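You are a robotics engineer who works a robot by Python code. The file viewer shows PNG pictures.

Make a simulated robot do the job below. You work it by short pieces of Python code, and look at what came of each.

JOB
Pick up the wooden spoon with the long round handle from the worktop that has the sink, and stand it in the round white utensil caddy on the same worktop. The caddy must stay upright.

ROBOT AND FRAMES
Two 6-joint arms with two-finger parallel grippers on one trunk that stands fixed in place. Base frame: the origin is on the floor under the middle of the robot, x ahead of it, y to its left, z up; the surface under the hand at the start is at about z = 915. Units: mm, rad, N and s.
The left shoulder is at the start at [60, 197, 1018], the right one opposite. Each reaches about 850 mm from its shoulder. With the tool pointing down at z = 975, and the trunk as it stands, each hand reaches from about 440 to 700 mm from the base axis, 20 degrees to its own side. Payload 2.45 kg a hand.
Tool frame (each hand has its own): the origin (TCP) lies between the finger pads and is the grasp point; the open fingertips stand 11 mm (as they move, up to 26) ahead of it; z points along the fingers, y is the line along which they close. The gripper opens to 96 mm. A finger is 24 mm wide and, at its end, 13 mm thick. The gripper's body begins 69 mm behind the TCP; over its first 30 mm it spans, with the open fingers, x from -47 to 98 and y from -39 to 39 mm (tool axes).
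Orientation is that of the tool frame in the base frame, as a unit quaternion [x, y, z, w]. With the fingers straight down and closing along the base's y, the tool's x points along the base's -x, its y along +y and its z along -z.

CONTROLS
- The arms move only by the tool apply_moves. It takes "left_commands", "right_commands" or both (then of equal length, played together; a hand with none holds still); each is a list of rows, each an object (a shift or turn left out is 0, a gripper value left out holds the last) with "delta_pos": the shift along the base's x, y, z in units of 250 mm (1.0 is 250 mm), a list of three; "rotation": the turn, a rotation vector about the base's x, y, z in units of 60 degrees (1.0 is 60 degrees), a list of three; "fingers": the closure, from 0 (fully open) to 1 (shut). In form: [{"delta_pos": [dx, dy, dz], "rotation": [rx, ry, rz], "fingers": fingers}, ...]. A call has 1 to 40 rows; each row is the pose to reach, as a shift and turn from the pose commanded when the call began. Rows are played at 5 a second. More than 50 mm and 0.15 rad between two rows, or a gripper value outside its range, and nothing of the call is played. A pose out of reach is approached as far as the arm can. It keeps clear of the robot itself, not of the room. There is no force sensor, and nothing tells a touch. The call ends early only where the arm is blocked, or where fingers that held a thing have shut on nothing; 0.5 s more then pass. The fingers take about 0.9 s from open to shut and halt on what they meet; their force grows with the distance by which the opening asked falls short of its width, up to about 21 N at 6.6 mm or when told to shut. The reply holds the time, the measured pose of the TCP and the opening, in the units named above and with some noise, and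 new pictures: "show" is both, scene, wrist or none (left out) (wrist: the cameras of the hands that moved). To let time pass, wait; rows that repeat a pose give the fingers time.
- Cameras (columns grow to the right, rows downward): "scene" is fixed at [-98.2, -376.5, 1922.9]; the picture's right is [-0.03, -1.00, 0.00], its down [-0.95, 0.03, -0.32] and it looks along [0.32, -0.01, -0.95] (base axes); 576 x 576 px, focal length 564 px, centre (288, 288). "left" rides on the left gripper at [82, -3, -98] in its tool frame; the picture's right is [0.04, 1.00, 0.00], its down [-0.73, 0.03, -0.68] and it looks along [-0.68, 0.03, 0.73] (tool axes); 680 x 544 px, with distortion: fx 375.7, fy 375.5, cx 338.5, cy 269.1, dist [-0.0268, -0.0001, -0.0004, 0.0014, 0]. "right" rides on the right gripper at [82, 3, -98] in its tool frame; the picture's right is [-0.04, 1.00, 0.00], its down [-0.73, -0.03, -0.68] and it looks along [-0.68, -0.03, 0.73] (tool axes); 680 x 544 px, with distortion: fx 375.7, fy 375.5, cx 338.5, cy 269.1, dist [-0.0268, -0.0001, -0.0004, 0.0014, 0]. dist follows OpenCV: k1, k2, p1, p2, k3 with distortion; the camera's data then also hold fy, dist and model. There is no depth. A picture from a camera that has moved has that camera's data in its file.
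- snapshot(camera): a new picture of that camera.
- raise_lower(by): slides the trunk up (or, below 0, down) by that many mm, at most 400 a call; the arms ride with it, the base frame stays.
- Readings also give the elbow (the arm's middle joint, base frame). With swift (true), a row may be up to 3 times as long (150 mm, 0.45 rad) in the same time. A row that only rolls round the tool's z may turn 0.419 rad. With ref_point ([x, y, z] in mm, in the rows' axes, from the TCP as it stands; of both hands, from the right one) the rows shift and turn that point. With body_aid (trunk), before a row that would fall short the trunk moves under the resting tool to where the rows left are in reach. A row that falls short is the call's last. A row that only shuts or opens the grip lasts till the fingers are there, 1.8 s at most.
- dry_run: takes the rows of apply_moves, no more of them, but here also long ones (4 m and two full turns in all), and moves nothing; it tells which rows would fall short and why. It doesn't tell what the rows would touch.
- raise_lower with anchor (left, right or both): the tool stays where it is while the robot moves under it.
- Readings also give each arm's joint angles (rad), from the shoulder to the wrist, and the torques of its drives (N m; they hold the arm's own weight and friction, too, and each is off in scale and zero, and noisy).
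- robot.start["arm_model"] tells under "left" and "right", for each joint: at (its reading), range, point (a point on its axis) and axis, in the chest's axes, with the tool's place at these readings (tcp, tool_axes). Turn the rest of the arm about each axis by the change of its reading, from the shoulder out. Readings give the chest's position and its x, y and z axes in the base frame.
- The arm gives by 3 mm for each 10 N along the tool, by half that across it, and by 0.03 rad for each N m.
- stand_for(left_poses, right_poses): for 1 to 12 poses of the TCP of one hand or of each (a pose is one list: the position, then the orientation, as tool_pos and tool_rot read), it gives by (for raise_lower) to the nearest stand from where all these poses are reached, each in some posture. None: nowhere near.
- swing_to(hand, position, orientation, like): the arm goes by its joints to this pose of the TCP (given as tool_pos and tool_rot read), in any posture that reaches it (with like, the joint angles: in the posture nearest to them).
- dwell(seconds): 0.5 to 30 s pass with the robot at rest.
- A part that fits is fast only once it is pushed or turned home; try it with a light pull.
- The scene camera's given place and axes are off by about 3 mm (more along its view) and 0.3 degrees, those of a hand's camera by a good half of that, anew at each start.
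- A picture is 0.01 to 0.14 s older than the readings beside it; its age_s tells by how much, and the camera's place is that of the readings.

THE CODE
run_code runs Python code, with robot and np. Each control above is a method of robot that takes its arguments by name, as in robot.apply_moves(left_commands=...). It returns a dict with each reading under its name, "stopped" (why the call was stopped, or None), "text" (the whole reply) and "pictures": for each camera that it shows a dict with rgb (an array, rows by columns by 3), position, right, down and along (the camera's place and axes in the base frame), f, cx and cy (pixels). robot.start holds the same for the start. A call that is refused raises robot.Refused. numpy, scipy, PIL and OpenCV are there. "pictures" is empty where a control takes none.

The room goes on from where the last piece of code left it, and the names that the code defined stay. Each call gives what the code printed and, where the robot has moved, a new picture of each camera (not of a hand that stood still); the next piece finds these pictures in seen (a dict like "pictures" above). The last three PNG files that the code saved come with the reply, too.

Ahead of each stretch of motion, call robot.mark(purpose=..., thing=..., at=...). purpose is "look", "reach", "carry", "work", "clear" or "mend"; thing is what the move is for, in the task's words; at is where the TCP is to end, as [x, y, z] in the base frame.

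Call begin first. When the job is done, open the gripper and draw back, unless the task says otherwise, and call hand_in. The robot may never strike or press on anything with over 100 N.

Request:
begin()

```text
The code runs in /workdir/runs/start0.
time_s: 0.0
left_tool_pos: [365.5, -68.0, 1209.3]
left_tool_rot: [0.001, 1.0, -0.002, 0.001]
left_opening: 96.0
left_joint angles: [-0.908, 0.567, 0.0, 1.009, -0.22, 1.838, 0.878]
left_joint torques: [-2.73, -13.24, 0.72, -7.75, -0.02, -0.1, -0.03]
left_elbow: [188.5, 131.4, 1323.5]
right_tool_pos: [147.5, -462.8, 1229.4]
right_tool_rot: [0.0, 1.0, 0.001, 0.0]
right_opening: 95.9
right_joint angles: [0.846, -0.393, 0.0, 1.431, -0.237, 1.829, -0.939]
right_joint torques: [-0.17, -4.88, -0.03, -5.54, 0.02, 0.01, 0.0]
right_elbow: [-1.0, -241.9, 1345.1]
trunk travel left (down, up): [-493.0, 97.0]
chest position: [0.5, 0.2, 1016.0]
chest axes: [[1.0, -0.0004, -0.0002], [0.0004, 1.0, 0.0], [0.0002, 0.0, 1.0]]
at 0 s; pictures: scene, right, left
```

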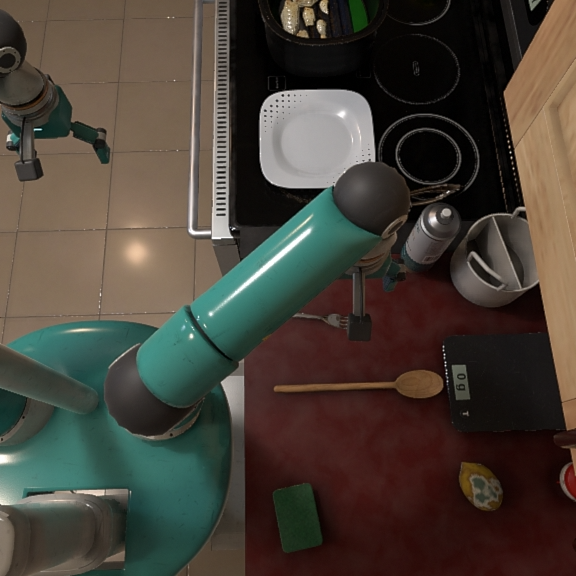

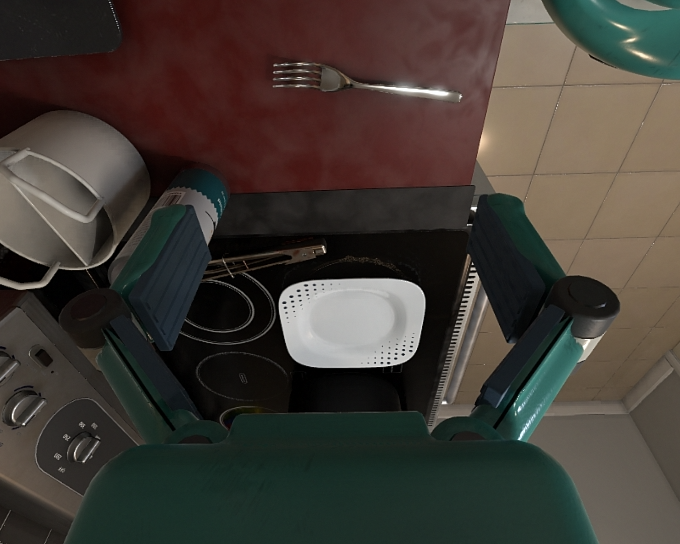

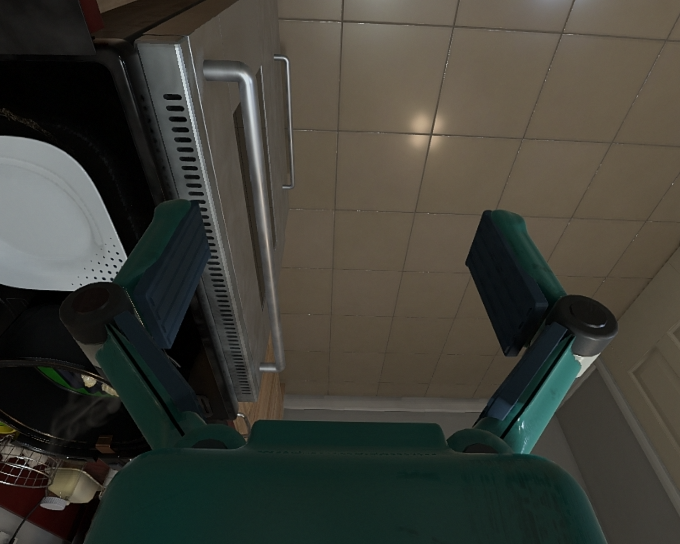

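```python
from PIL import Image
import cv2, json
S=robot.start
print(S.keys())
for k,p in S['pictures'].items():
    print(k,{a:b for a,b in p.items() if a!='rgb'})
print(S['arm_model'])
def ray(p,u,v):
    if 'dist' in p and p['dist'] is not None:
        K=np.array([[p['f'],0,p['cx']],[0,p.get('fy',p['f']),p['cy']],[0,0,1.]])
        x,y=cv2.undistortPoints(np.array([[[u,v]]],float),K,np.array(p['dist'],float))[0,0]
    else:
        x=(u-p['cx'])/p['f']; y=(v-p['cy'])/p['f']
    d=np.array(p['along'])+x*np.array(p['right'])+y*np.array(p['down'])
    return np.array(p['position'],float), d/np.linalg.norm(d)
def onz(p,u,v,z):
    o,d=ray(p,u,v); return o+d*(z-o[2])/d[2]
def proj(p,P):
    P=np.atleast_2d(np.array(P,float))-np.array(p['position'])
    c=np.stack([P@np.array(p['right']),P@np.array(p['down']),P@np.array(p['along'])],1)
    K=np.array([[p['f'],0,p['cx']],[0,p.get('fy',p['f']),p['cy']],[0,0,1.]])
    d=np.array(p['dist'],float) if p.get('dist') is not None else np.zeros(5)
    return cv2.projectPoints(c,np.zeros(3),np.zeros(3),K,d)[0][:,0]
def crop(p,box,s,name):
    im=Image.fromarray(np.array(p['rgb']).astype(np.uint8)).crop(box)
    im=im.resize((im.width*s,im.height*s),Image.BICUBIC); im.save(name)
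sc=S['pictures']['scene']; r0=S['pictures']['right']
crop(sc,(390,170,576,340),6,'a.png')
crop(sc,(256,290,476,450),5,'b.png')
crop(r0,(0,80,250,330),4,'c.png')
for uv in [(275,389),(395,385),(443,383),(419,370),(419,398)]:
    print(uv,onz(sc,*uv,922))
```

```text
dict_keys(['stopped', 'text', 'time_s', 'left_tool_pos', 'left_tool_rot', 'left_opening', 'left_joint angles', 'left_joint torques', 'left_elbow', 'right_tool_pos', 'right_tool_rot', 'right_opening', 'right_joint angles', 'right_joint torques', 'right_elbow', 'trunk travel left (down, up)', 'chest position', 'chest axes', 'pictures', 'arm_model'])
scene {'position': array([ -98.2, -376.5, 1922.9]), 'right': array([-0.0335, -0.9994,  0.    ]), 'down': array([-0.9455,  0.0317, -0.3242]), 'along': array([ 0.324 , -0.0109, -0.946 ]), 'f': 563.9, 'cx': 288.0, 'cy': 288.0, 'age_s': 0.023}
right {'position': array([  66.6, -458.2, 1327. ]), 'right': array([4.090e-02, 9.992e-01, 2.000e-04]), 'down': array([ 0.7335, -0.0301,  0.6791]), 'along': array([ 0.6785, -0.0276, -0.7341]), 'f': 375.7, 'cx': 338.5, 'cy': 269.1, 'fy': 375.5, 'dist': array([-0.0268, -0.0001, -0.0004,  0.0014,  0.    ]), 'model': 'radial', 'age_s': 0.022}
left {'position': array([ 282. ,  -70.8, 1308.5]), 'right': array([-0.0368,  0.9993, -0.0031]), 'down': array([0.7342, 0.0292, 0.6782]), 'along': array([ 0.6778,  0.0227, -0.7348]), 'f': 375.7, 'cx': 338.5, 'cy': 269.1, 'fy': 375.5, 'dist': array([-0.0268, -0.0001, -0.0004,  0.0014,  0.    ]), 'model': 'radial', 'age_s': 0.057}
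{'left': {'at': [-0.90844, 0.56636, 0.0, 1.00793, -0.21904, 1.83818, 0.8772], 'range': [[-2.25147, 2.25147], [-1.46608, 2.05949], [0.0, 0.0], [0.03491, 2.56563], [-2.86234, 2.86234], [-2.00713, 2.00713], [-3.00197, 3.00197]], 'point': [[59.8, 143.0, -147.1], [59.7, 197.2, 1.5], [92.9, 186.4, 95.7], [188.6, 132.3, 305.7], [244.8, 76.7, 363.5], [364.0, -67.2, 415.3], [364.1, -67.4, 345.3]], 'axis': [[-0.0002, 0.3429, 0.9394], [0.7886, 0.5777, -0.2107], [0.0, 0.0, 0.0], [0.7886, 0.5777, -0.2107], [-0.6149, 0.7419, -0.2672], [0.7702, 0.6378, -0.0013], [-0.001, 0.0032, 1.0]], 'slides': [False, False, False, False, False, False, False], 'tcp': [364.2, -67.9, 193.7], 'tool_axes': [[-1.0, 0.002, -0.001], [0.002, 1.0, -0.0032], [0.001, -0.0032, -1.0]]}, 'right': {'at': [0.84701, -0.39287, 0.0, 1.43134, -0.23702, 1.82893, -0.93951], 'range': [[-2.25147, 2.25147], [-1.46608, 2.05949], [0.0, 0.0], [0.03491, 2.56563], [-2.86234, 2.86234], [-2.00713, 2.00713], [-3.00197, 3.00197]], 'point': [[59.8, -142.9, -147.0], [59.7, -197.2, 1.5], [34.3, -201.9, 98.5], [-3.5, -240.7, 329.3], [36.6, -309.8, 386.0], [147.3, -461.2, 435.5], [147.3, -461.1, 365.5]], 'axis': [[0.0002, 0.3429, -0.9394], [0.7493, 0.6221, 0.2272], [0.0, 0.0, 0.0], [0.7493, 0.6221, 0.2272], [0.5705, -0.7805, 0.2555], [0.8073, 0.5902, 0.0003], [0.0003, 0.0001, -1.0]], 'slides': [False, False, False, False, False, False, False], 'tcp': [147.4, -461.1, 213.9], 'tool_axes': [[-1.0, 0.0, -0.0003], [0.0, 1.0, 0.0001], [0.0003, 0.0001, -1.0]]}}
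(275, 389) [  56.73371744 -358.73852645  922.        ]
(395, 385) [  56.66769449 -571.4142156   922.        ]
(443, 383) [  57.34766259 -656.84505336  922.        ]
(419, 370) [  81.9227099  -616.82394412  922.        ]
(419, 398) [  32.48966654 -611.42963384  922.        ]
at 0 s; pictures: a.png, b.png, c.png
```

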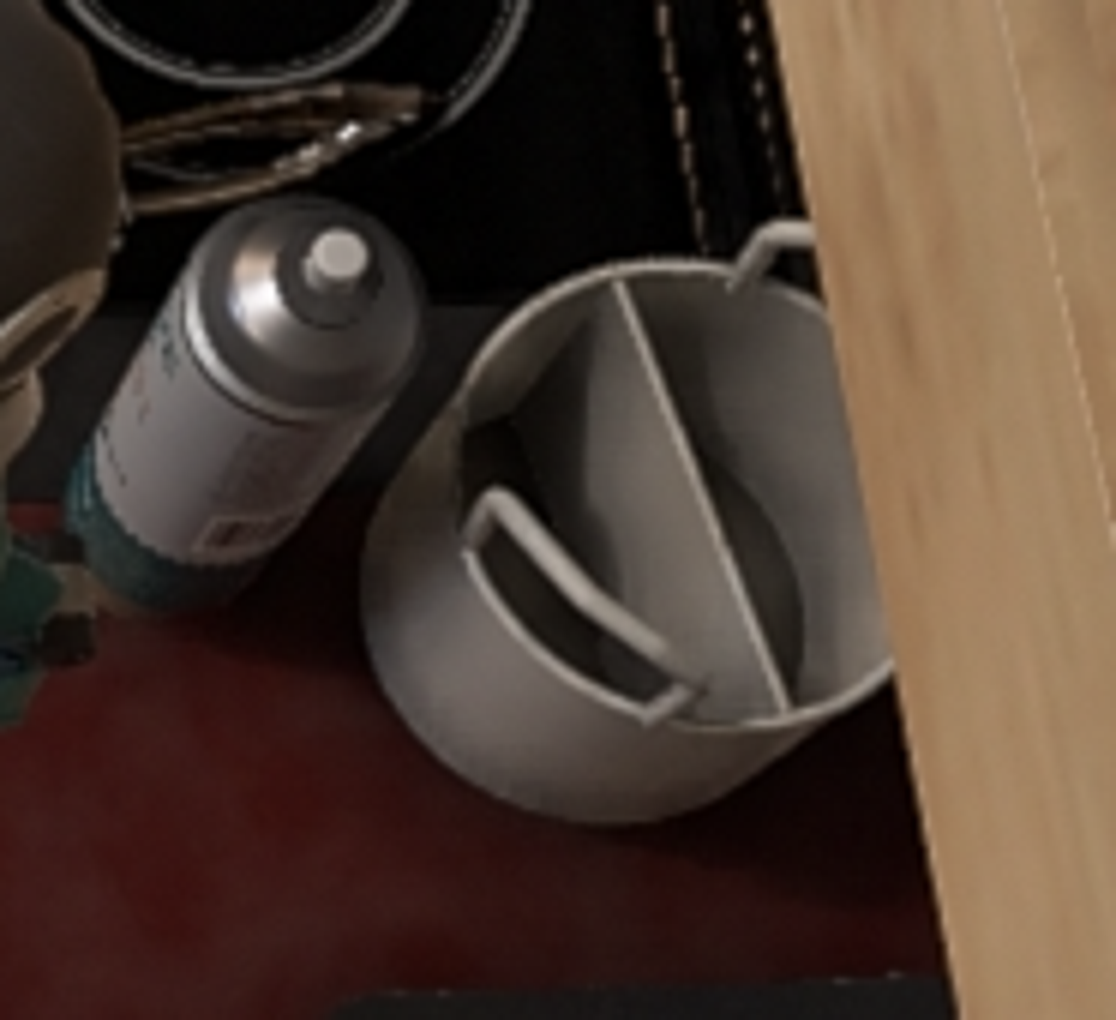

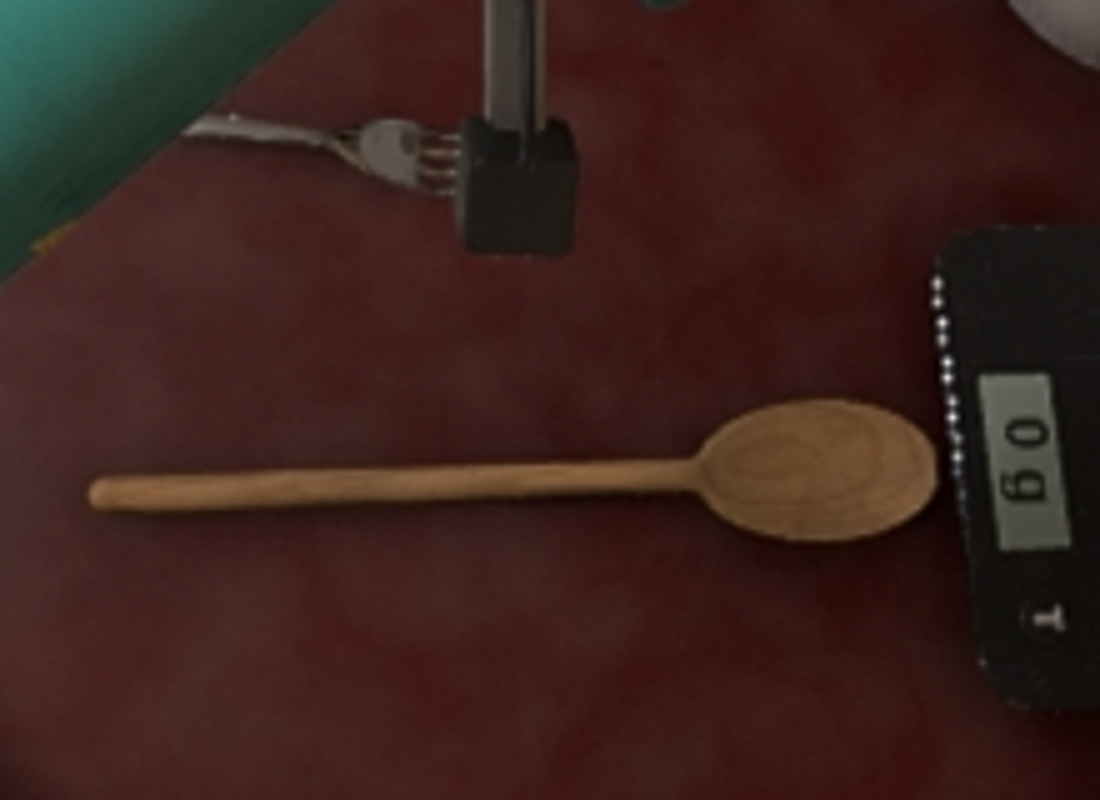

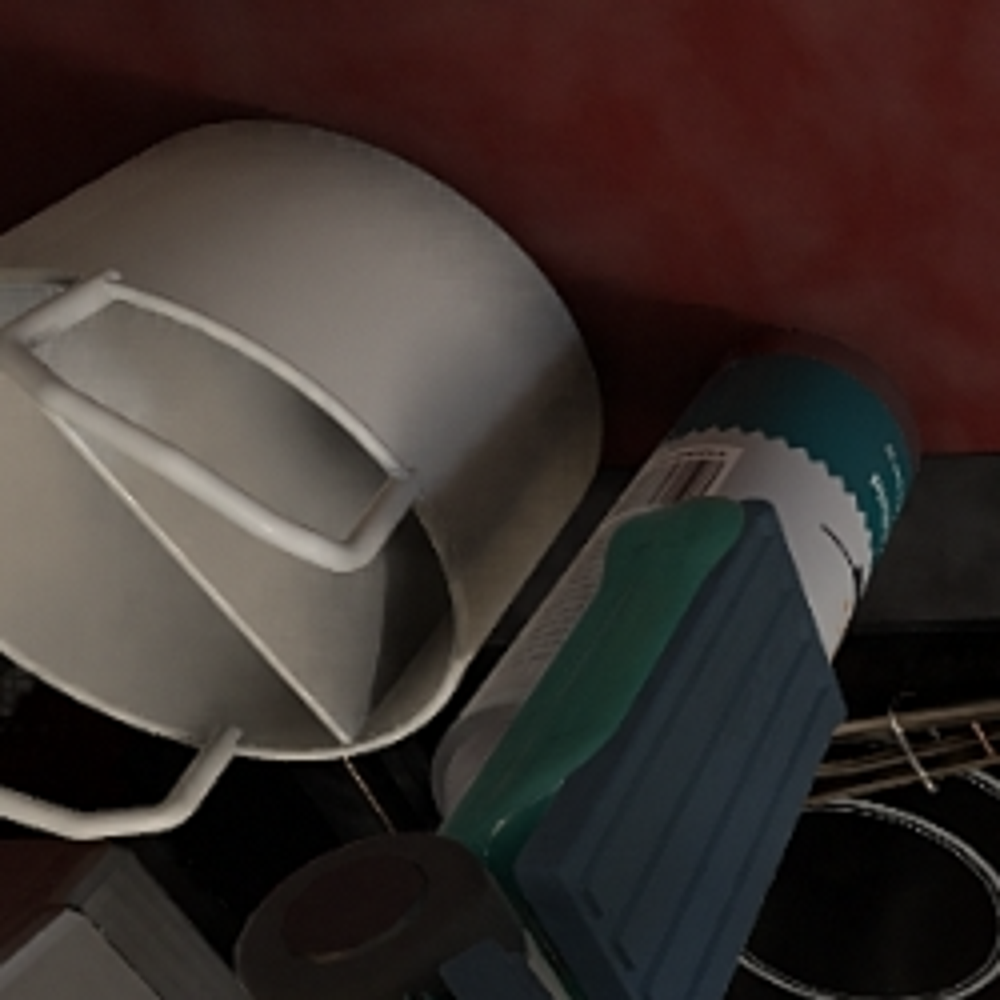

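```python
def tri(obs):
    A=np.zeros((3,3));b=np.zeros(3)
    rs=[ray(p,*uv) for p,uv in obs]
    for o,d in rs:
        M=np.eye(3)-np.outer(d,d);A+=M;b+=M@o
    X=np.linalg.solve(A,b)
    return X.round(1),[round(float(np.linalg.norm(np.cross(X-o,d))),1) for o,d in rs]
A=lambda x,y:(390+x/6-0.5,170+y/6-0.5)
C=lambda x,y:(x/4-0.5,80+y/4-0.5)
print('div far',tri([(sc,A(617,280)),(r0,C(347,742))]))
print('h1',tri([(sc,A(470,548)),(r0,C(405,478))]))
print('h2',tri([(sc,A(648,720)),(r0,C(110,280))]))
print('h1 top',tri([(sc,A(495,495)),(r0,C(345,558))]))
print('h2 top',tri([(sc,A(695,685)),(r0,C(5,345))]))
print('h3',tri([(sc,A(737,285)),(r0,C(230,735))]))
print('h3top',tri([(sc,A(770,232)),(r0,C(180,815))]))
print('fork neck',tri([(sc,(256+335/5,290+142/5)),(r0,(352,84))]))
for z in (1350,1380,1400,1450):
    print(z,[onz(sc,*uv,z).round() for uv in [(504,92),(520,180),(550,340),(555,430),(552,0)]])
for uv in [(243,400),(244,570),(240,262)]: print('edge',onz(sc,*uv,915))
for uv in [(510,0),(474,185),(230,194)]: print('edge r',onz(r0,*uv,915))
Image.fromarray(sc['rgb']).resize((1152,1152),Image.BICUBIC).save('a.png')
im=(255*(sc['rgb']/255.)**0.6).astype(np.uint8)
Image.fromarray(im).crop((430,0,576,576)).resize((146*3,576*3),Image.BICUBIC).save('b.png')
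im=(255*(r0['rgb']/255.)**0.6).astype(np.uint8)
Image.fromarray(im).resize((1360,1088),Image.BICUBIC).save('c.png')
```

```text
div far (array([ 334.4, -753.7, 1017.8]), [0.1, 0.1])
h1 (array([ 253.5, -700.4, 1012.3]), [0.5, 0.5])
h2 (array([ 199.3, -743.9, 1012.5]), [0.4, 0.4])
h1 top (array([ 254.8, -698. , 1046.3]), [0.8, 0.8])
h2 top (array([ 198. , -745. , 1045.7]), [0.2, 0.2])
h3 (array([ 333.7, -790.7, 1013.7]), [0.3, 0.3])
h3top (array([ 336. , -789.2, 1043.8]), [0.4, 0.4])
fork neck (array([ 180.5, -449.6,  936.8]), [1.3, 1.3])
1350 [array([ 342., -655., 1350.]), array([ 220., -654., 1350.]), array([  32., -654., 1350.]), array([ -59., -642., 1350.]), array([ 483., -740., 1350.])]
1380 [array([ 319., -640., 1380.]), array([ 204., -639., 1380.]), array([  25., -639., 1380.]), array([ -61., -628., 1380.]), array([ 452., -721., 1380.])]
1400 [array([ 303., -630., 1400.]), array([ 192., -630., 1400.]), array([  20., -630., 1400.]), array([ -63., -619., 1400.]), array([ 432., -708., 1400.])]
1450 [array([ 265., -606., 1450.]), array([ 165., -606., 1450.]), array([   9., -605., 1450.]), array([ -66., -596., 1450.]), array([ 381., -676., 1450.])]
edge [  40.33871279 -301.53565989  915.        ]
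edge [-231.19450523 -301.06725619  915.        ]
edge [ 302.82241274 -297.78989728  915.        ]
edge r [ 120.98234912 -304.76915795  915.        ]
edge r [ 312.16494769 -299.926559    915.        ]
edge r [ 312.42276102 -605.60912745  915.        ]
at 0 s; pictures: a.png, b.png, c.png
```

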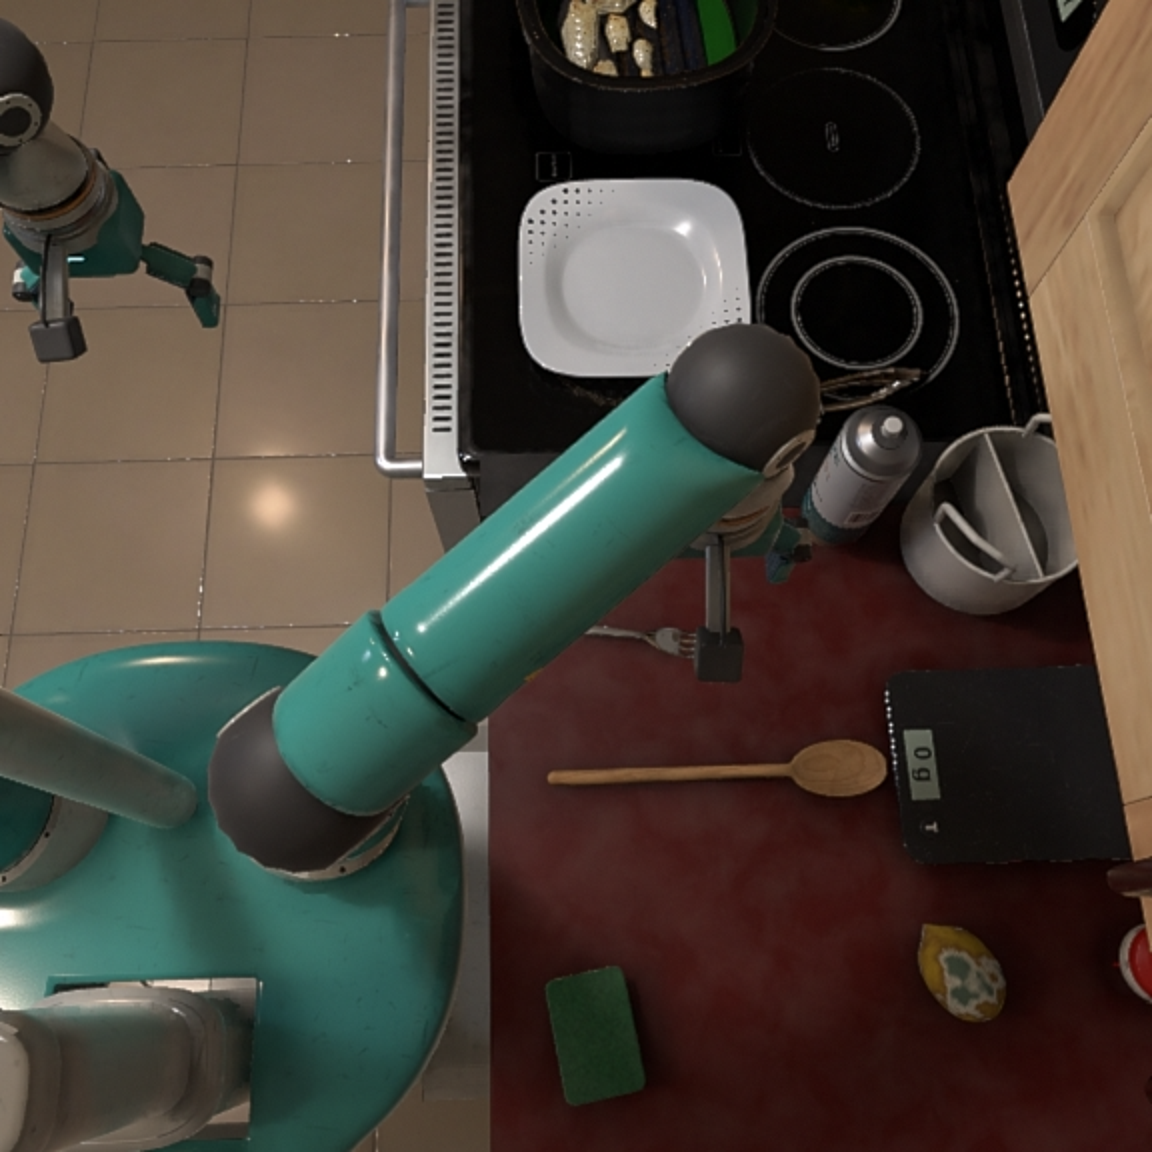

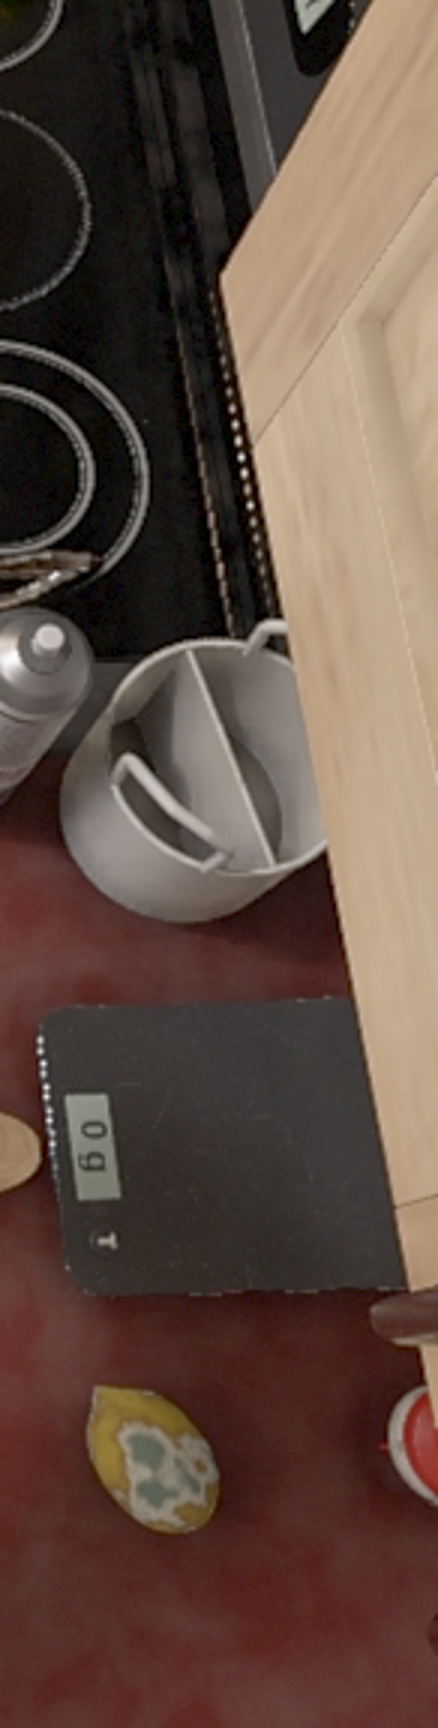

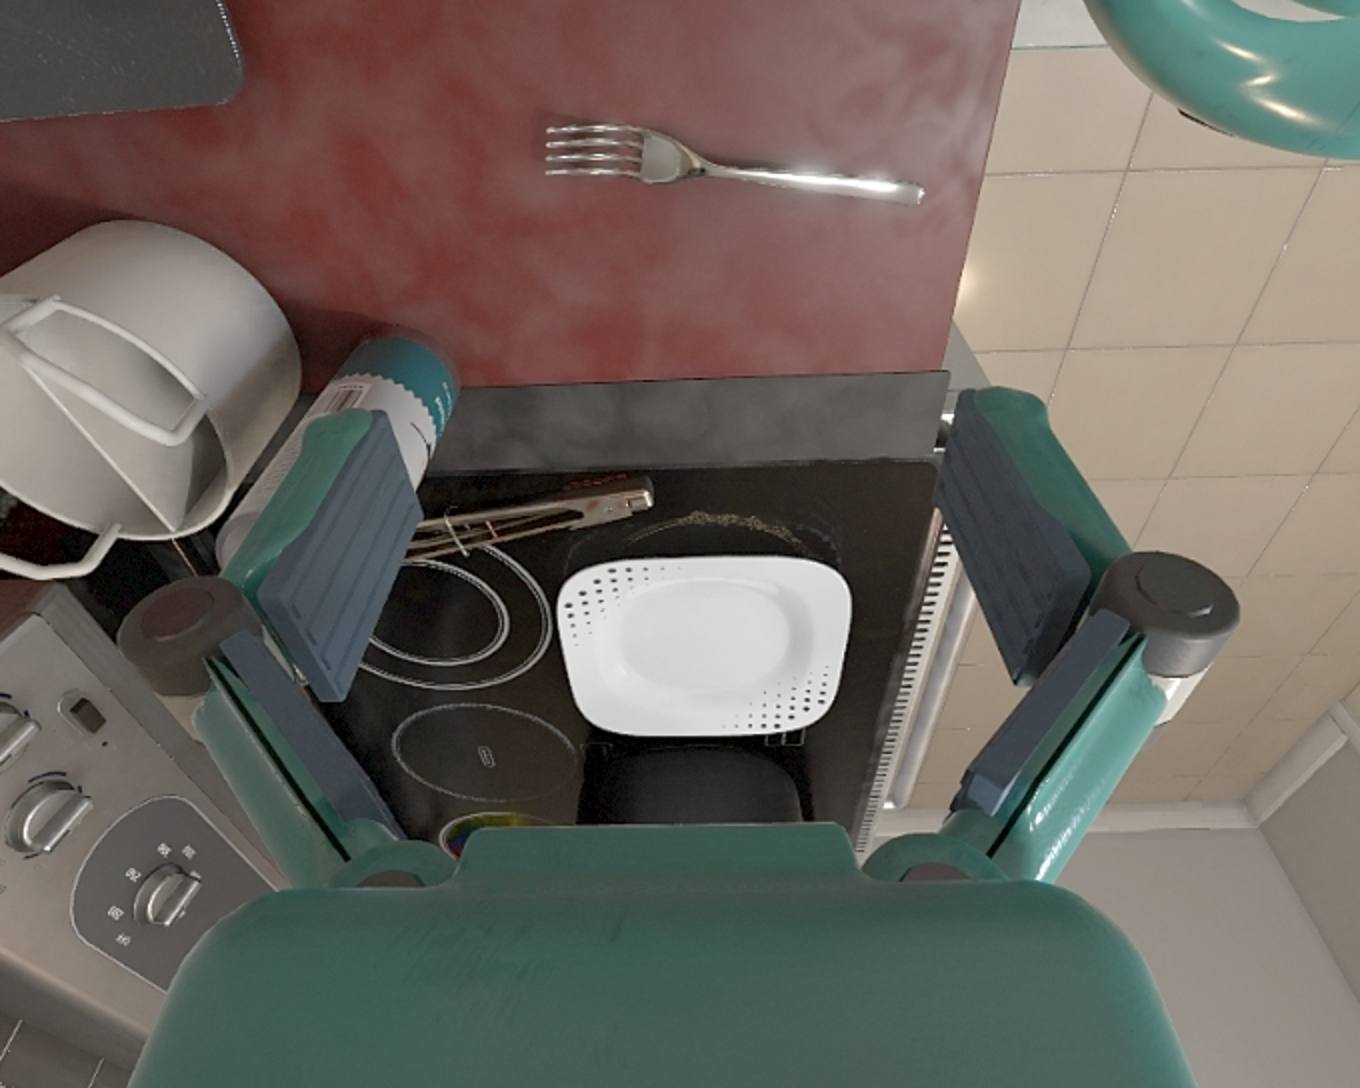

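```python
from scipy.optimize import least_squares
from scipy.spatial.transform import Rotation as R, Slerp
rim_s=[A(*q) for q in [(466,385),(495,335),(545,293),(600,268),(660,260),(720,268),(800,295),(880,672),(830,705),(780,722),(720,727),(600,690),(550,655),(500,595)]]
rim_r=[C(*q) for q in [(180,308),(250,345),(320,395),(370,445),(440,540),(462,610),(455,675),(420,720),(370,748),(300,752),(180,735),(100,703),(20,660)]]
def res(x):
    out=[]
    for p,L in ((sc,rim_s),(r0,rim_r)):
        for uv in L: out.append(np.linalg.norm(onz(p,*uv,x[2])[:2]-x[:2])-x[3])
    return out
f=least_squares(res,[267,-770,1015,70]);print('rim',f.x,np.round(f.fun,1))
rim=f.x
base=[onz(sc,*A(*q),917) for q in [(362,590),(375,660),(420,730),(480,785),(550,815),(620,823),(690,808)]]+[onz(r0,*C(*q),917) for q in [(230,121),(300,127),(400,165),(490,228),(560,305),(598,385)]]
base=np.array(base)
f=least_squares(lambda x:np.linalg.norm(base[:,:2]-x[:2],axis=1)-x[2],[267,-770,70]);print('base',f.x,f.fun.round(1))
print('divider',onz(sc,*A(617,280),rim[2]),onz(sc,*A(787,712),rim[2]),onz(r0,*C(347,742),rim[2]),onz(r0,*C(55,418),rim[2]))
can=np.array([onz(r0,*C(*q),917) for q in [(740,345),(790,333),(850,350),(900,400),(918,450)]]+[onz(sc,*A(*q),917) for q in [(65,520),(85,580),(140,615),(200,610)]])
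f=least_squares(lambda x:np.linalg.norm(can[:,:2]-x[:2],axis=1)-x[2],[300,-630,30]);print('can',f.x,f.fun.round(1))
for z in (1060,1080,1100,1120): print(z,onz(sc,*A(340,252),z))
print('scale',tri([(sc,(446,337)),(r0,(118,49))]), onz(sc,443,345,935),onz(sc,452,425,935))
M=S['arm_model']['right']
def fk(q,chest=np.array([0.5,0.2,1016.])):
    T=np.eye(4);pts=[]
    for i in range(7):
        p=np.array(M['point'][i]);a=np.array(M['axis'][i])
        pts.append(T[:3,:3]@p+T[:3,3]+chest)
        if i==2: continue
        Ri=R.from_rotvec(a/np.linalg.norm(a)*(q[i]-M['at'][i])).as_matrix()
        Ti=np.eye(4);Ti[:3,:3]=Ri;Ti[:3,3]=p-Ri@p
        T=T@Ti
    return T[:3,:3]@np.array(M['tcp'])+T[:3,3]+chest, T[:3,:3]@np.array(M['tool_axes']).T, np.array(pts)
idx=[0,1,3,4,5,6]
def ik(P,Rm,q0,chest=np.array([0.5,0.2,1016.])):
    def r(x):
        q=np.zeros(7);q[idx]=x;p,m,_=fk(q,chest)
        return np.r_[(p-P)/300,R.from_matrix(m@Rm.T).as_rotvec()]
    f=least_squares(r,np.array(q0)[idx]);q=np.zeros(7);q[idx]=f.x
    return q,np.linalg.norm(f.fun)
q0=np.array(S['right_joint angles'])
def frame(z,x):
    z=np.array(z,float);z/=np.linalg.norm(z);x=np.array(x,float);x-=z*(x@z);x/=np.linalg.norm(x)
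    return np.stack([x,np.cross(z,x),z],1)
def follow(poses,q,n=12,verbose=True,chest=np.array([0.5,0.2,1016.])):
    p,m,_=fk(q,chest);Q=[]
    for P,Rm in poses:
        rv=R.from_matrix(Rm@m.T).as_rotvec()
        for t in np.linspace(0,1,n+1)[1:]:
            q,e=ik(p+(np.array(P)-p)*t,R.from_rotvec(rv*t).as_matrix()@m,q,chest);Q.append(q)
        p,m,pts=fk(q,chest)
        if verbose: print(np.round(P),q.round(2),round(e,3),'elbow',pts[3].round(),'wrist',pts[5].round())
    return np.array(Q)
for sx in (-1,1):
  for tilt in (0,20):
    t=np.radians(tilt)
    print('cam side',sx,'tilt',tilt)
    G=frame([0,-np.sin(t),-np.cos(t)],[0,sx,0])
    follow([([57,-540,1050],G),([57,-540,930],G)],q0)
```

```text
rim [ 268.80348736 -769.97709953 1014.43258546   72.63631255] [ 0.4  0.9  0.8  1.1  0.6 -0.8 -0.9 -1.1 -0.3  0.5  0.9 -0.1 -0.6 -1.8
  1.7  1.1  0.4 -0.9 -0.8 -0.9 -0.5 -0.3  1.  -0.7  0.1 -0.4  0.6]
base [ 270.0893374  -770.51746705   72.74416219] [-0.1  0.5 -0.1  1.1  1.1  0.6 -0.6 -0.3 -0.3 -0.9 -1.2 -0.3  0.4]
divider [ 335.90474375 -755.14786734 1014.43258546] [ 199.37298646 -782.9123187  1014.43258546] [ 337.4398329  -756.84631996 1014.43258546] [ 231.97575112 -776.77438592 1014.43258546]
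can [ 299.73280797 -636.64624597   31.47342269] [ 1.   1.2  0.9 -0.3  0.9 -0.7 -0.4 -0.6 -1.8]
1060 [ 325.46617128 -659.20335932 1060.        ]
1080 [ 315.64658219 -652.6509579  1080.        ]
1100 [ 305.8269931  -646.09855648 1100.        ]
1120 [ 296.00740401 -639.54615505 1120.        ]
scale (array([ 140.8, -671.5,  927. ]), [1.3, 1.3]) [ 123.06373373 -661.53626921  935.        ] [ -16.69439663 -659.78456234  935.        ]
cam side -1 tilt 0
[  57 -540 1050] [ 1.58 -0.26  0.    1.87  0.    1.18 -3.16] 0.0 elbow [  61. -263. 1348.] wrist [  57. -540. 1272.]
[  57 -540  930] [ 1.58 -0.09  0.    2.12  0.01  0.77 -3.16] 0.0 elbow [  60. -317. 1332.] wrist [  57. -540. 1152.]
cam side -1 tilt 20
[  57 -540 1050] [ 1.59 -0.47  0.    2.15  0.02  0.76 -3.17] 0.0 elbow [  62. -193. 1354.] wrist [  57. -464. 1258.]
[  57 -540  930] [ 1.59 -0.25  0.    2.4   0.03  0.29 -3.19] 0.0 elbow [  61. -267. 1347.] wrist [  57. -464. 1138.]
cam side 1 tilt 0
[  57 -540 1050] [ 1.58 -0.26  0.    1.87  0.    1.18 -0.01] 0.0 elbow [  61. -263. 1348.] wrist [  57. -540. 1272.]
[  57 -540  930] [ 1.58 -0.09  0.    2.12  0.01  0.77 -0.01] 0.0 elbow [  60. -316. 1332.] wrist [  57. -540. 1152.]
cam side 1 tilt 20
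[  57 -540 1050] [ 1.59 -0.47  0.    2.15  0.02  0.76 -0.03] 0.0 elbow [  62. -193. 1354.] wrist [  57. -464. 1258.]
[  57 -540  930] [ 1.59 -0.25  0.    2.4   0.03  0.29 -0.04] 0.0 elbow [  61. -267. 1347.] wrist [  57. -464. 1138.]
at 0 s; pictures: none, as the robot has not moved
```

```python
from scipy.interpolate import CubicSpline, PchipInterpolator
cmd={'p':np.array(S['right_tool_pos'],float),'R':R.from_quat(S['right_tool_rot']).as_matrix(),'g':0.0}
def plan(wps,step=35.,rstep=0.11,g=None,start=None,nmin=3):
    st=start or cmd
    P=np.array([st['p']]+[np.array(w[0],float) for w in wps])
    RV=np.array([np.zeros(3)]+[R.from_matrix(w[1]@st['R'].T).as_rotvec() for w in wps])
    seg=np.maximum(np.linalg.norm(np.diff(P,axis=0),axis=1)/step,np.linalg.norm(np.diff(RV,axis=0),axis=1)/rstep)
    s=np.r_[0,np.cumsum(np.maximum(seg,1e-3))]
    fp=PchipInterpolator(s,P);fr=PchipInterpolator(s,RV)
    n=max(nmin,int(np.ceil(s[-1]))+2)
    w=np.ones(n);w[0]=w[-1]=0.35
    if n>4: w[1]=w[-2]=0.75
    ts=np.cumsum(w)/w.sum()
    rows=[];poses=[]
    for t in ts:
        p=fp(t*s[-1]);rv=fr(t*s[-1])
        row={'delta_pos':((p-st['p'])/250).tolist(),'rotation':(rv/np.radians(60)).tolist()}
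        if g is not None: row['fingers']=float(st['g']+(g-st['g'])*t)
        rows.append(row);poses.append((p,R.from_rotvec(rv).as_matrix()@st['R']))
    return rows,poses
def go(wps,show='none',**k):
    rows,poses=plan(wps,**k)
    r=robot.apply_moves(right_commands=rows,show=show)
    cmd['p'],cmd['R']=poses[-1]
    if k.get('g') is not None: cmd['g']=k['g']
    print(r['text']);print('stopped',r['stopped'],'cmd',cmd['p'].round(1),R.from_matrix(cmd['R']).as_quat().round(3))
    return r
al=np.radians(15)
G=frame([0,np.sin(al),-np.cos(al)],[0,1,0])
rows,poses=plan([([57,-545,1025],G)],g=0.6)
print(len(rows),robot.dry_run(right_commands=rows)['text'])
Pg=np.array([57,-549.7,944.]);E0=np.array([57,-359,921.])
e_t=G.T@(E0-Pg);u_t=G.T@np.array([0,-1,0.])
Cc=np.array([269.5,-770.]);nn=np.array([-0.2,0.98,0]);nn/=np.linalg.norm(nn)
def spoonpose(E,th,psi,head=None):
    h=-nn if head is None else np.array(head,float)/np.linalg.norm(head)
    th=np.radians(th);u=h*np.sin(th)+np.array([0,0,np.cos(th)])
    w=h*np.cos(th)-np.array([0,0,np.sin(th)])
    w=R.from_rotvec(u*np.radians(psi)).apply(w)
    wt=np.array([0,0,1.]);wt=wt-u_t*(wt@u_t);wt/=np.linalg.norm(wt)
    Rm=np.stack([u,w,np.cross(u,w)],1)@np.stack([u_t,wt,np.cross(u_t,wt)],1).T
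    return np.array(E)-Rm@e_t,Rm
B=np.r_[Cc,0]+nn*60
W=[(Pg,G),(Pg+[0,0,80],G),spoonpose([200,-620,1075],50,10),spoonpose([262,-738,1060],25,18),spoonpose([259,-720,970],18,18),spoonpose([B[0],B[1],925],20,18),spoonpose([B[0],B[1],925],30,18)]
follow(W,q0)
for P,Rm in W: print('cam',(P+Rm@[82,3,-98]).round(),'head tip',(P+Rm@(e_t+298*u_t)).round())
```

```text
17 every row is in reach
[  57. -550.  944.] [ 1.58  0.06  0.    1.84  0.    1.15 -0.01] 0.0 elbow [  60. -363. 1310.] wrist [  57. -607. 1158.]
[  57. -550. 1024.] [ 1.58 -0.04  0.    1.69  0.    1.4  -0.01] 0.0 elbow [  60. -333. 1325.] wrist [  57. -607. 1238.]
[ 222. -750. 1215.] [1.23 0.43 0.   0.24 0.02 1.69 0.01] 0.0 elbow [ 118. -449. 1233.] wrist [ 168. -667. 1413.]
[ 267. -799. 1242.] [ 1.23  0.19  0.    0.85  0.17  0.91 -0.19] 0.0 elbow [  93. -394. 1289.] wrist [ 170. -655. 1380.]
[ 260. -759. 1158.] [ 1.24 -0.04  0.    1.58  0.49  0.32 -0.58] 0.0 elbow [  67. -332. 1326.] wrist [ 160. -600. 1276.]
[ 259. -756. 1112.] [ 1.25 -0.    0.    1.67  0.7   0.25 -0.79] 0.0 elbow [  71. -342. 1321.] wrist [ 160. -601. 1235.]
[ 266. -787. 1101.] [ 1.26  0.15  0.    1.36  0.33  0.54 -0.38] 0.0 elbow [  86. -385. 1296.] wrist [ 171. -656. 1253.]
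cam [  60. -496. 1060.] head tip [  57. -657.  921.]
cam [  60. -496. 1140.] head tip [  57. -657. 1001.]
cam [ 183. -640. 1268.] head tip [ 246. -844. 1267.]
cam [ 210. -685. 1240.] head tip [ 287. -861. 1330.]
cam [ 203. -646. 1141.] head tip [ 277. -810. 1253.]
cam [ 203. -643. 1099.] head tip [ 278. -811. 1205.]
cam [ 209. -673. 1110.] head tip [ 287. -857. 1183.]
at 0 s; pictures: scene
```

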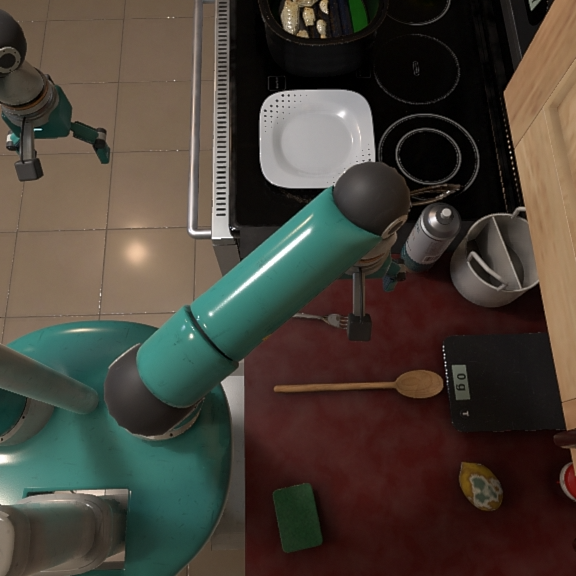

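```python
al=np.radians(12)
G=frame([0,np.sin(al),-np.cos(al)],[0,1,0])
robot.mark(purpose='reach',thing='wooden spoon',at=[57,-546,943])
r=go([([57,-543,1010],G)],g=0.6)
```

```text
time_s: 4.7
left_tool_pos: [365.8, -68.1, 1209.1]
left_tool_rot: [0.001, 1.0, -0.002, 0.001]
left_opening: 96.0
left_joint angles: [-0.908, 0.567, 0.0, 1.007, -0.22, 1.838, 0.876]
left_joint torques: [-2.93, -13.12, 0.73, -7.76, -0.01, -0.12, -0.02]
left_elbow: [190.3, 133.2, 1321.4]
right_tool_pos: [56.9, -540.8, 1011.5]
right_tool_rot: [0.703, 0.703, 0.072, -0.074]
right_opening: 40.0
right_joint angles: [1.578, -0.087, 0.0, 1.798, -0.003, 1.288, -0.005]
right_joint torques: [-0.46, -11.15, -0.01, -5.87, 0.0, 0.41, 0.03]
right_elbow: [60.6, -319.0, 1330.8]
right joints allow a turn about the tool's z of: [2.967, -2.967]
trunk travel left (down, up): [-493.0, 97.0]
chest position: [0.5, 0.1, 1016.0]
chest axes: [[1.0, -0.0003, -0.0002], [0.0003, 1.0, 0.0001], [0.0002, -0.0001, 1.0]]
stopped None cmd [  57. -543. 1010.] [ 0.703  0.703  0.074 -0.074]
at 5 s; pictures: scene, right
```

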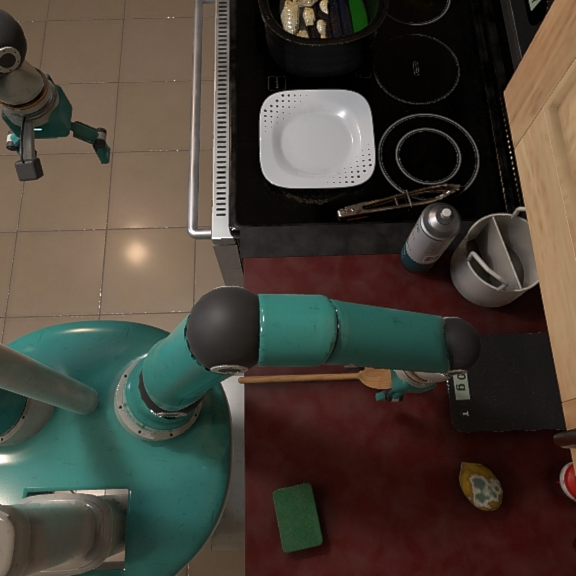

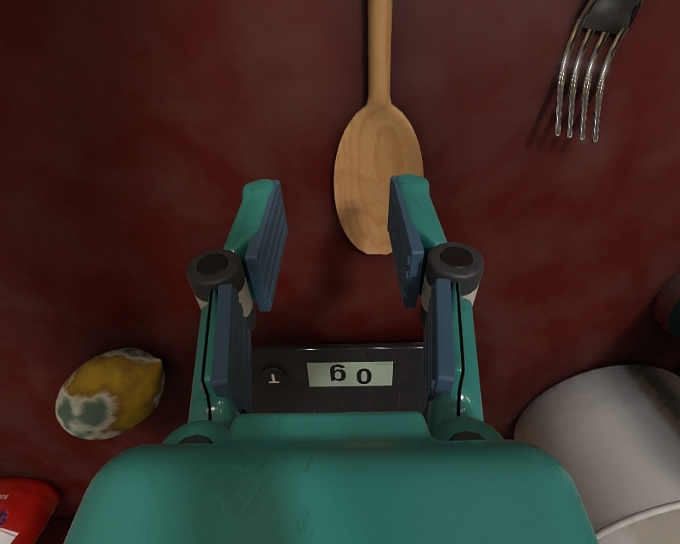

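```python
s1=seen['scene'];r1=seen['right']
s2=robot.snapshot(camera='scene')['pictures']['scene'];rr=robot.snapshot(camera='right');r2=rr['pictures']['right']
print(rr['text'])
print({a:b for a,b in r2.items() if a!='rgb'})
print(np.abs(cv2.blur(r1['rgb'].astype(float)-r2['rgb'],(5,5))).max(),np.abs(cv2.blur(s1['rgb'].astype(float)-s2['rgb'],(5,5))).max())
crop(s2,(225,340,425,420),7,'a.png')
crop(r2,(220,0,480,320),4,'b.png')
for z in (921,926,931):
    print(z,'neck',onz(r2,379,103,z).round(1),onz(s2,359,377,z).round(1),'tip',onz(r2,378,254,z).round(1),'top',onz(r2,380,0,z).round(1),'end',onz(s2,239,380,z).round(1))
```

```text
taken
{'position': array([  60.8, -482.1, 1123.3]), 'right': array([ 0.9993, -0.0366, -0.0124]), 'down': array([-0.025 , -0.858 ,  0.5131]), 'along': array([-0.0294, -0.5124, -0.8582]), 'f': 375.7, 'cx': 338.5, 'cy': 269.1, 'fy': 375.5, 'dist': array([-0.0268, -0.0001, -0.0004,  0.0014,  0.    ]), 'model': 'radial', 'age_s': 0.046}
6.48 1.84
921 neck [  77.5 -507.2  921. ] [  73.2 -508.9  921. ] tip [  78.4 -592.8  921. ] top [  77.2 -464.6  921. ] end [  75.  -295.1  921. ]
926 neck [  77.1 -506.6  926. ] [  72.3 -508.2  926. ] tip [  78.  -590.1  926. ] top [  76.8 -465.   926. ] end [  74.1 -295.5  926. ]
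931 neck [  76.7 -506.   931. ] [  71.5 -507.5  931. ] tip [  77.5 -587.4  931. ] top [  76.4 -465.4  931. ] end [  73.2 -296.   931. ]
at 5 s; pictures: a.png, b.png
```

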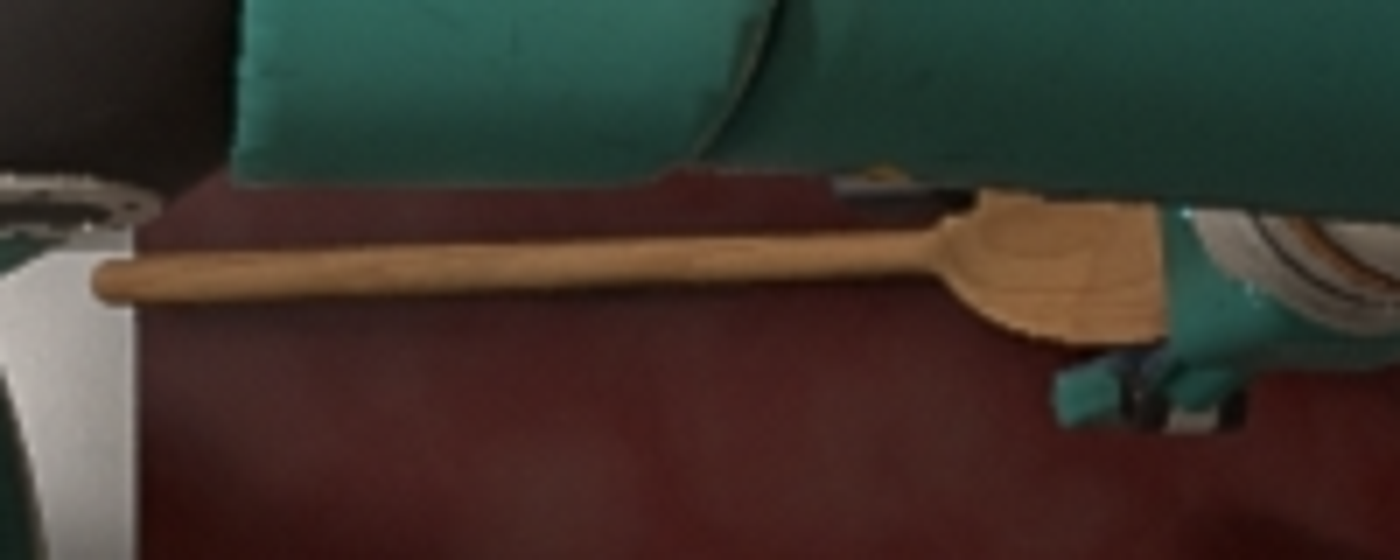

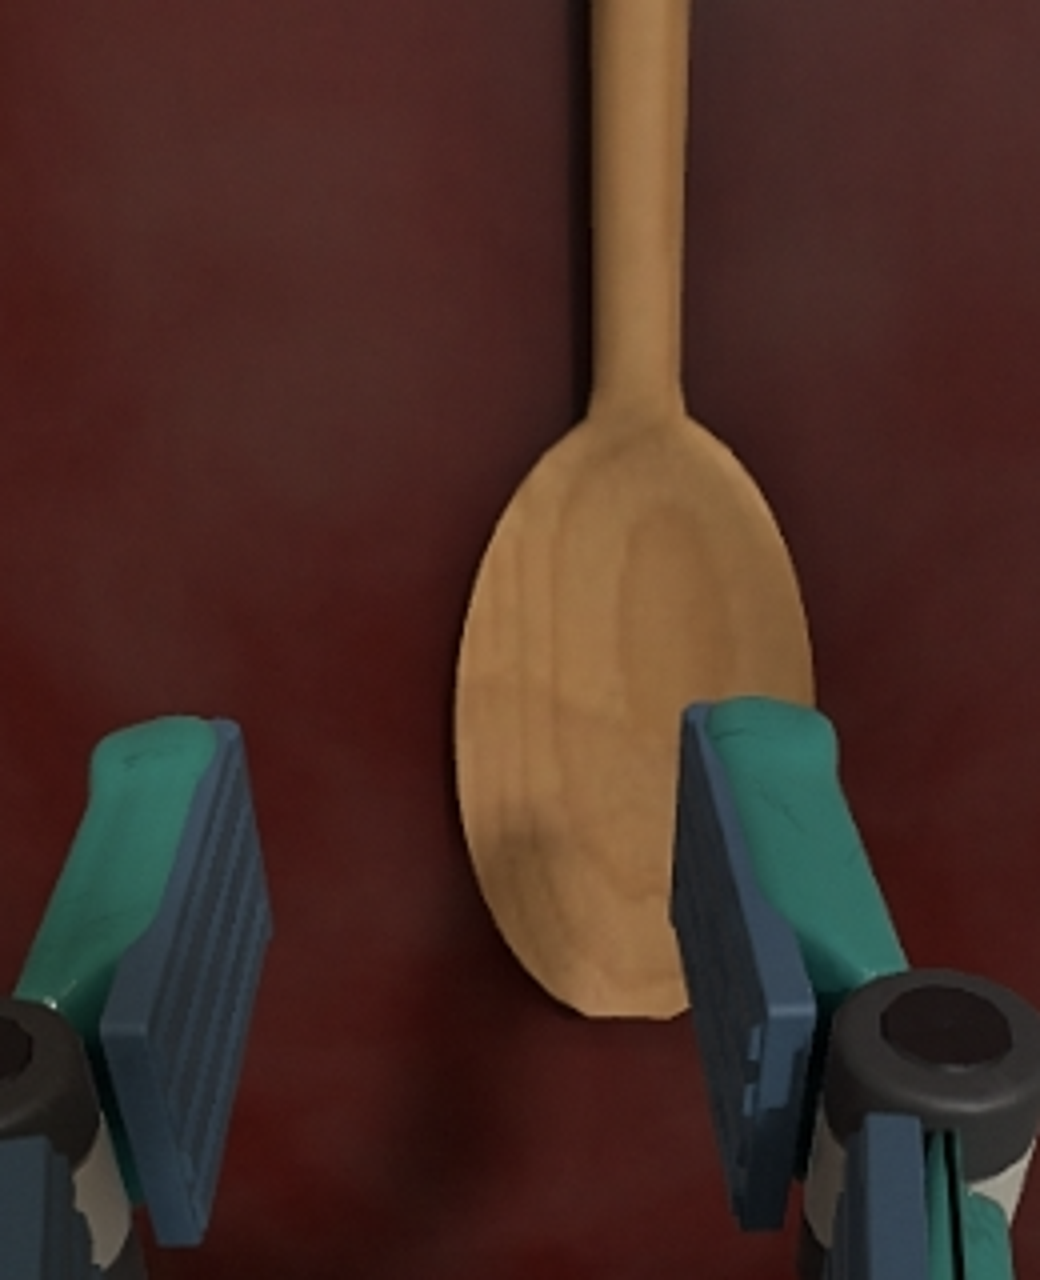

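```python
Pt=np.array(r['right_tool_pos']);Rt=R.from_quat(r['right_tool_rot']).as_matrix()
def toolray(p,uv,Pt,Rt):
    o,d=ray(p,*uv);return Rt.T@(o-Pt),Rt.T@d
for a,b in [((279.2,180.3),(391,176.7)),((287.6,232),(387.2,229))]:
    o,d1=toolray(r2,a,Pt,Rt);o,d2=toolray(r2,b,Pt,Rt)
    for z in (18,22,26):
        print(z,(o+d1*(z-o[2])/d1[2]).round(1),(o+d2*(z-o[2])/d2[2]).round(1))
print('tines',[tri([(r0,a),(r2,b)]) for a,b in [((273.5,64.5),(558,135)),((273,71.5),(570,138)),((272.5,78.5),(582,140)),((272.5,86),(595,141.5))]])
base2=np.array([onz(r2,*q,917) for q in [(516,428),(530,403),(560,381),(600,367),(640,365),(675,375)]])
print(np.linalg.norm(base2[:,:2]-Cc,axis=1))
print('handle width',np.linalg.norm(onz(r2,367.5,20,922)-onz(r2,391.5,20,922)))
print('T button',tri([(s2,(465.5,414)),(r2,(274,378))]))
print('disp',tri([(sc,(452,365)),(r2,(393,362))]),tri([(sc,(456,400)),(r2,(308,363))]))
```

```text
18 [ 16.3 -19.5  18. ] [16.2 18.8 18. ]
22 [ 14.1 -20.3  22. ] [14.  19.4 22. ]
26 [ 11.8 -21.1  26. ] [11.7 19.9 26. ]
18 [ -5.9 -19.4  18. ] [-5.9 18.6 18. ]
22 [ -8.9 -20.2  22. ] [-8.9 19.2 22. ]
26 [-11.9 -21.   26. ] [-11.9  19.7  26. ]
tines [(array([ 160.7, -522.5,  938.7]), [0.9, 0.9]), (array([ 166.8, -523.9,  938.8]), [0.9, 0.9]), (array([ 173.2, -525.3,  938.1]), [1.1, 1.1]), (array([ 180.3, -526.5,  937.1]), [1.1, 1.1])]
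[69.1170559  72.38914674 74.43998257 74.80321601 73.64969957 74.14269672]
handle width 10.795612898924134
T button (array([   2.6, -687.5,  930.4]), [1.4, 1.4])
disp (array([  88.6, -674.7,  929.8]), [1.1, 1.1]) (array([  27.8, -675. ,  928.2]), [1.9, 1.9])
at 5 s; pictures: none, as the robot has not moved
```

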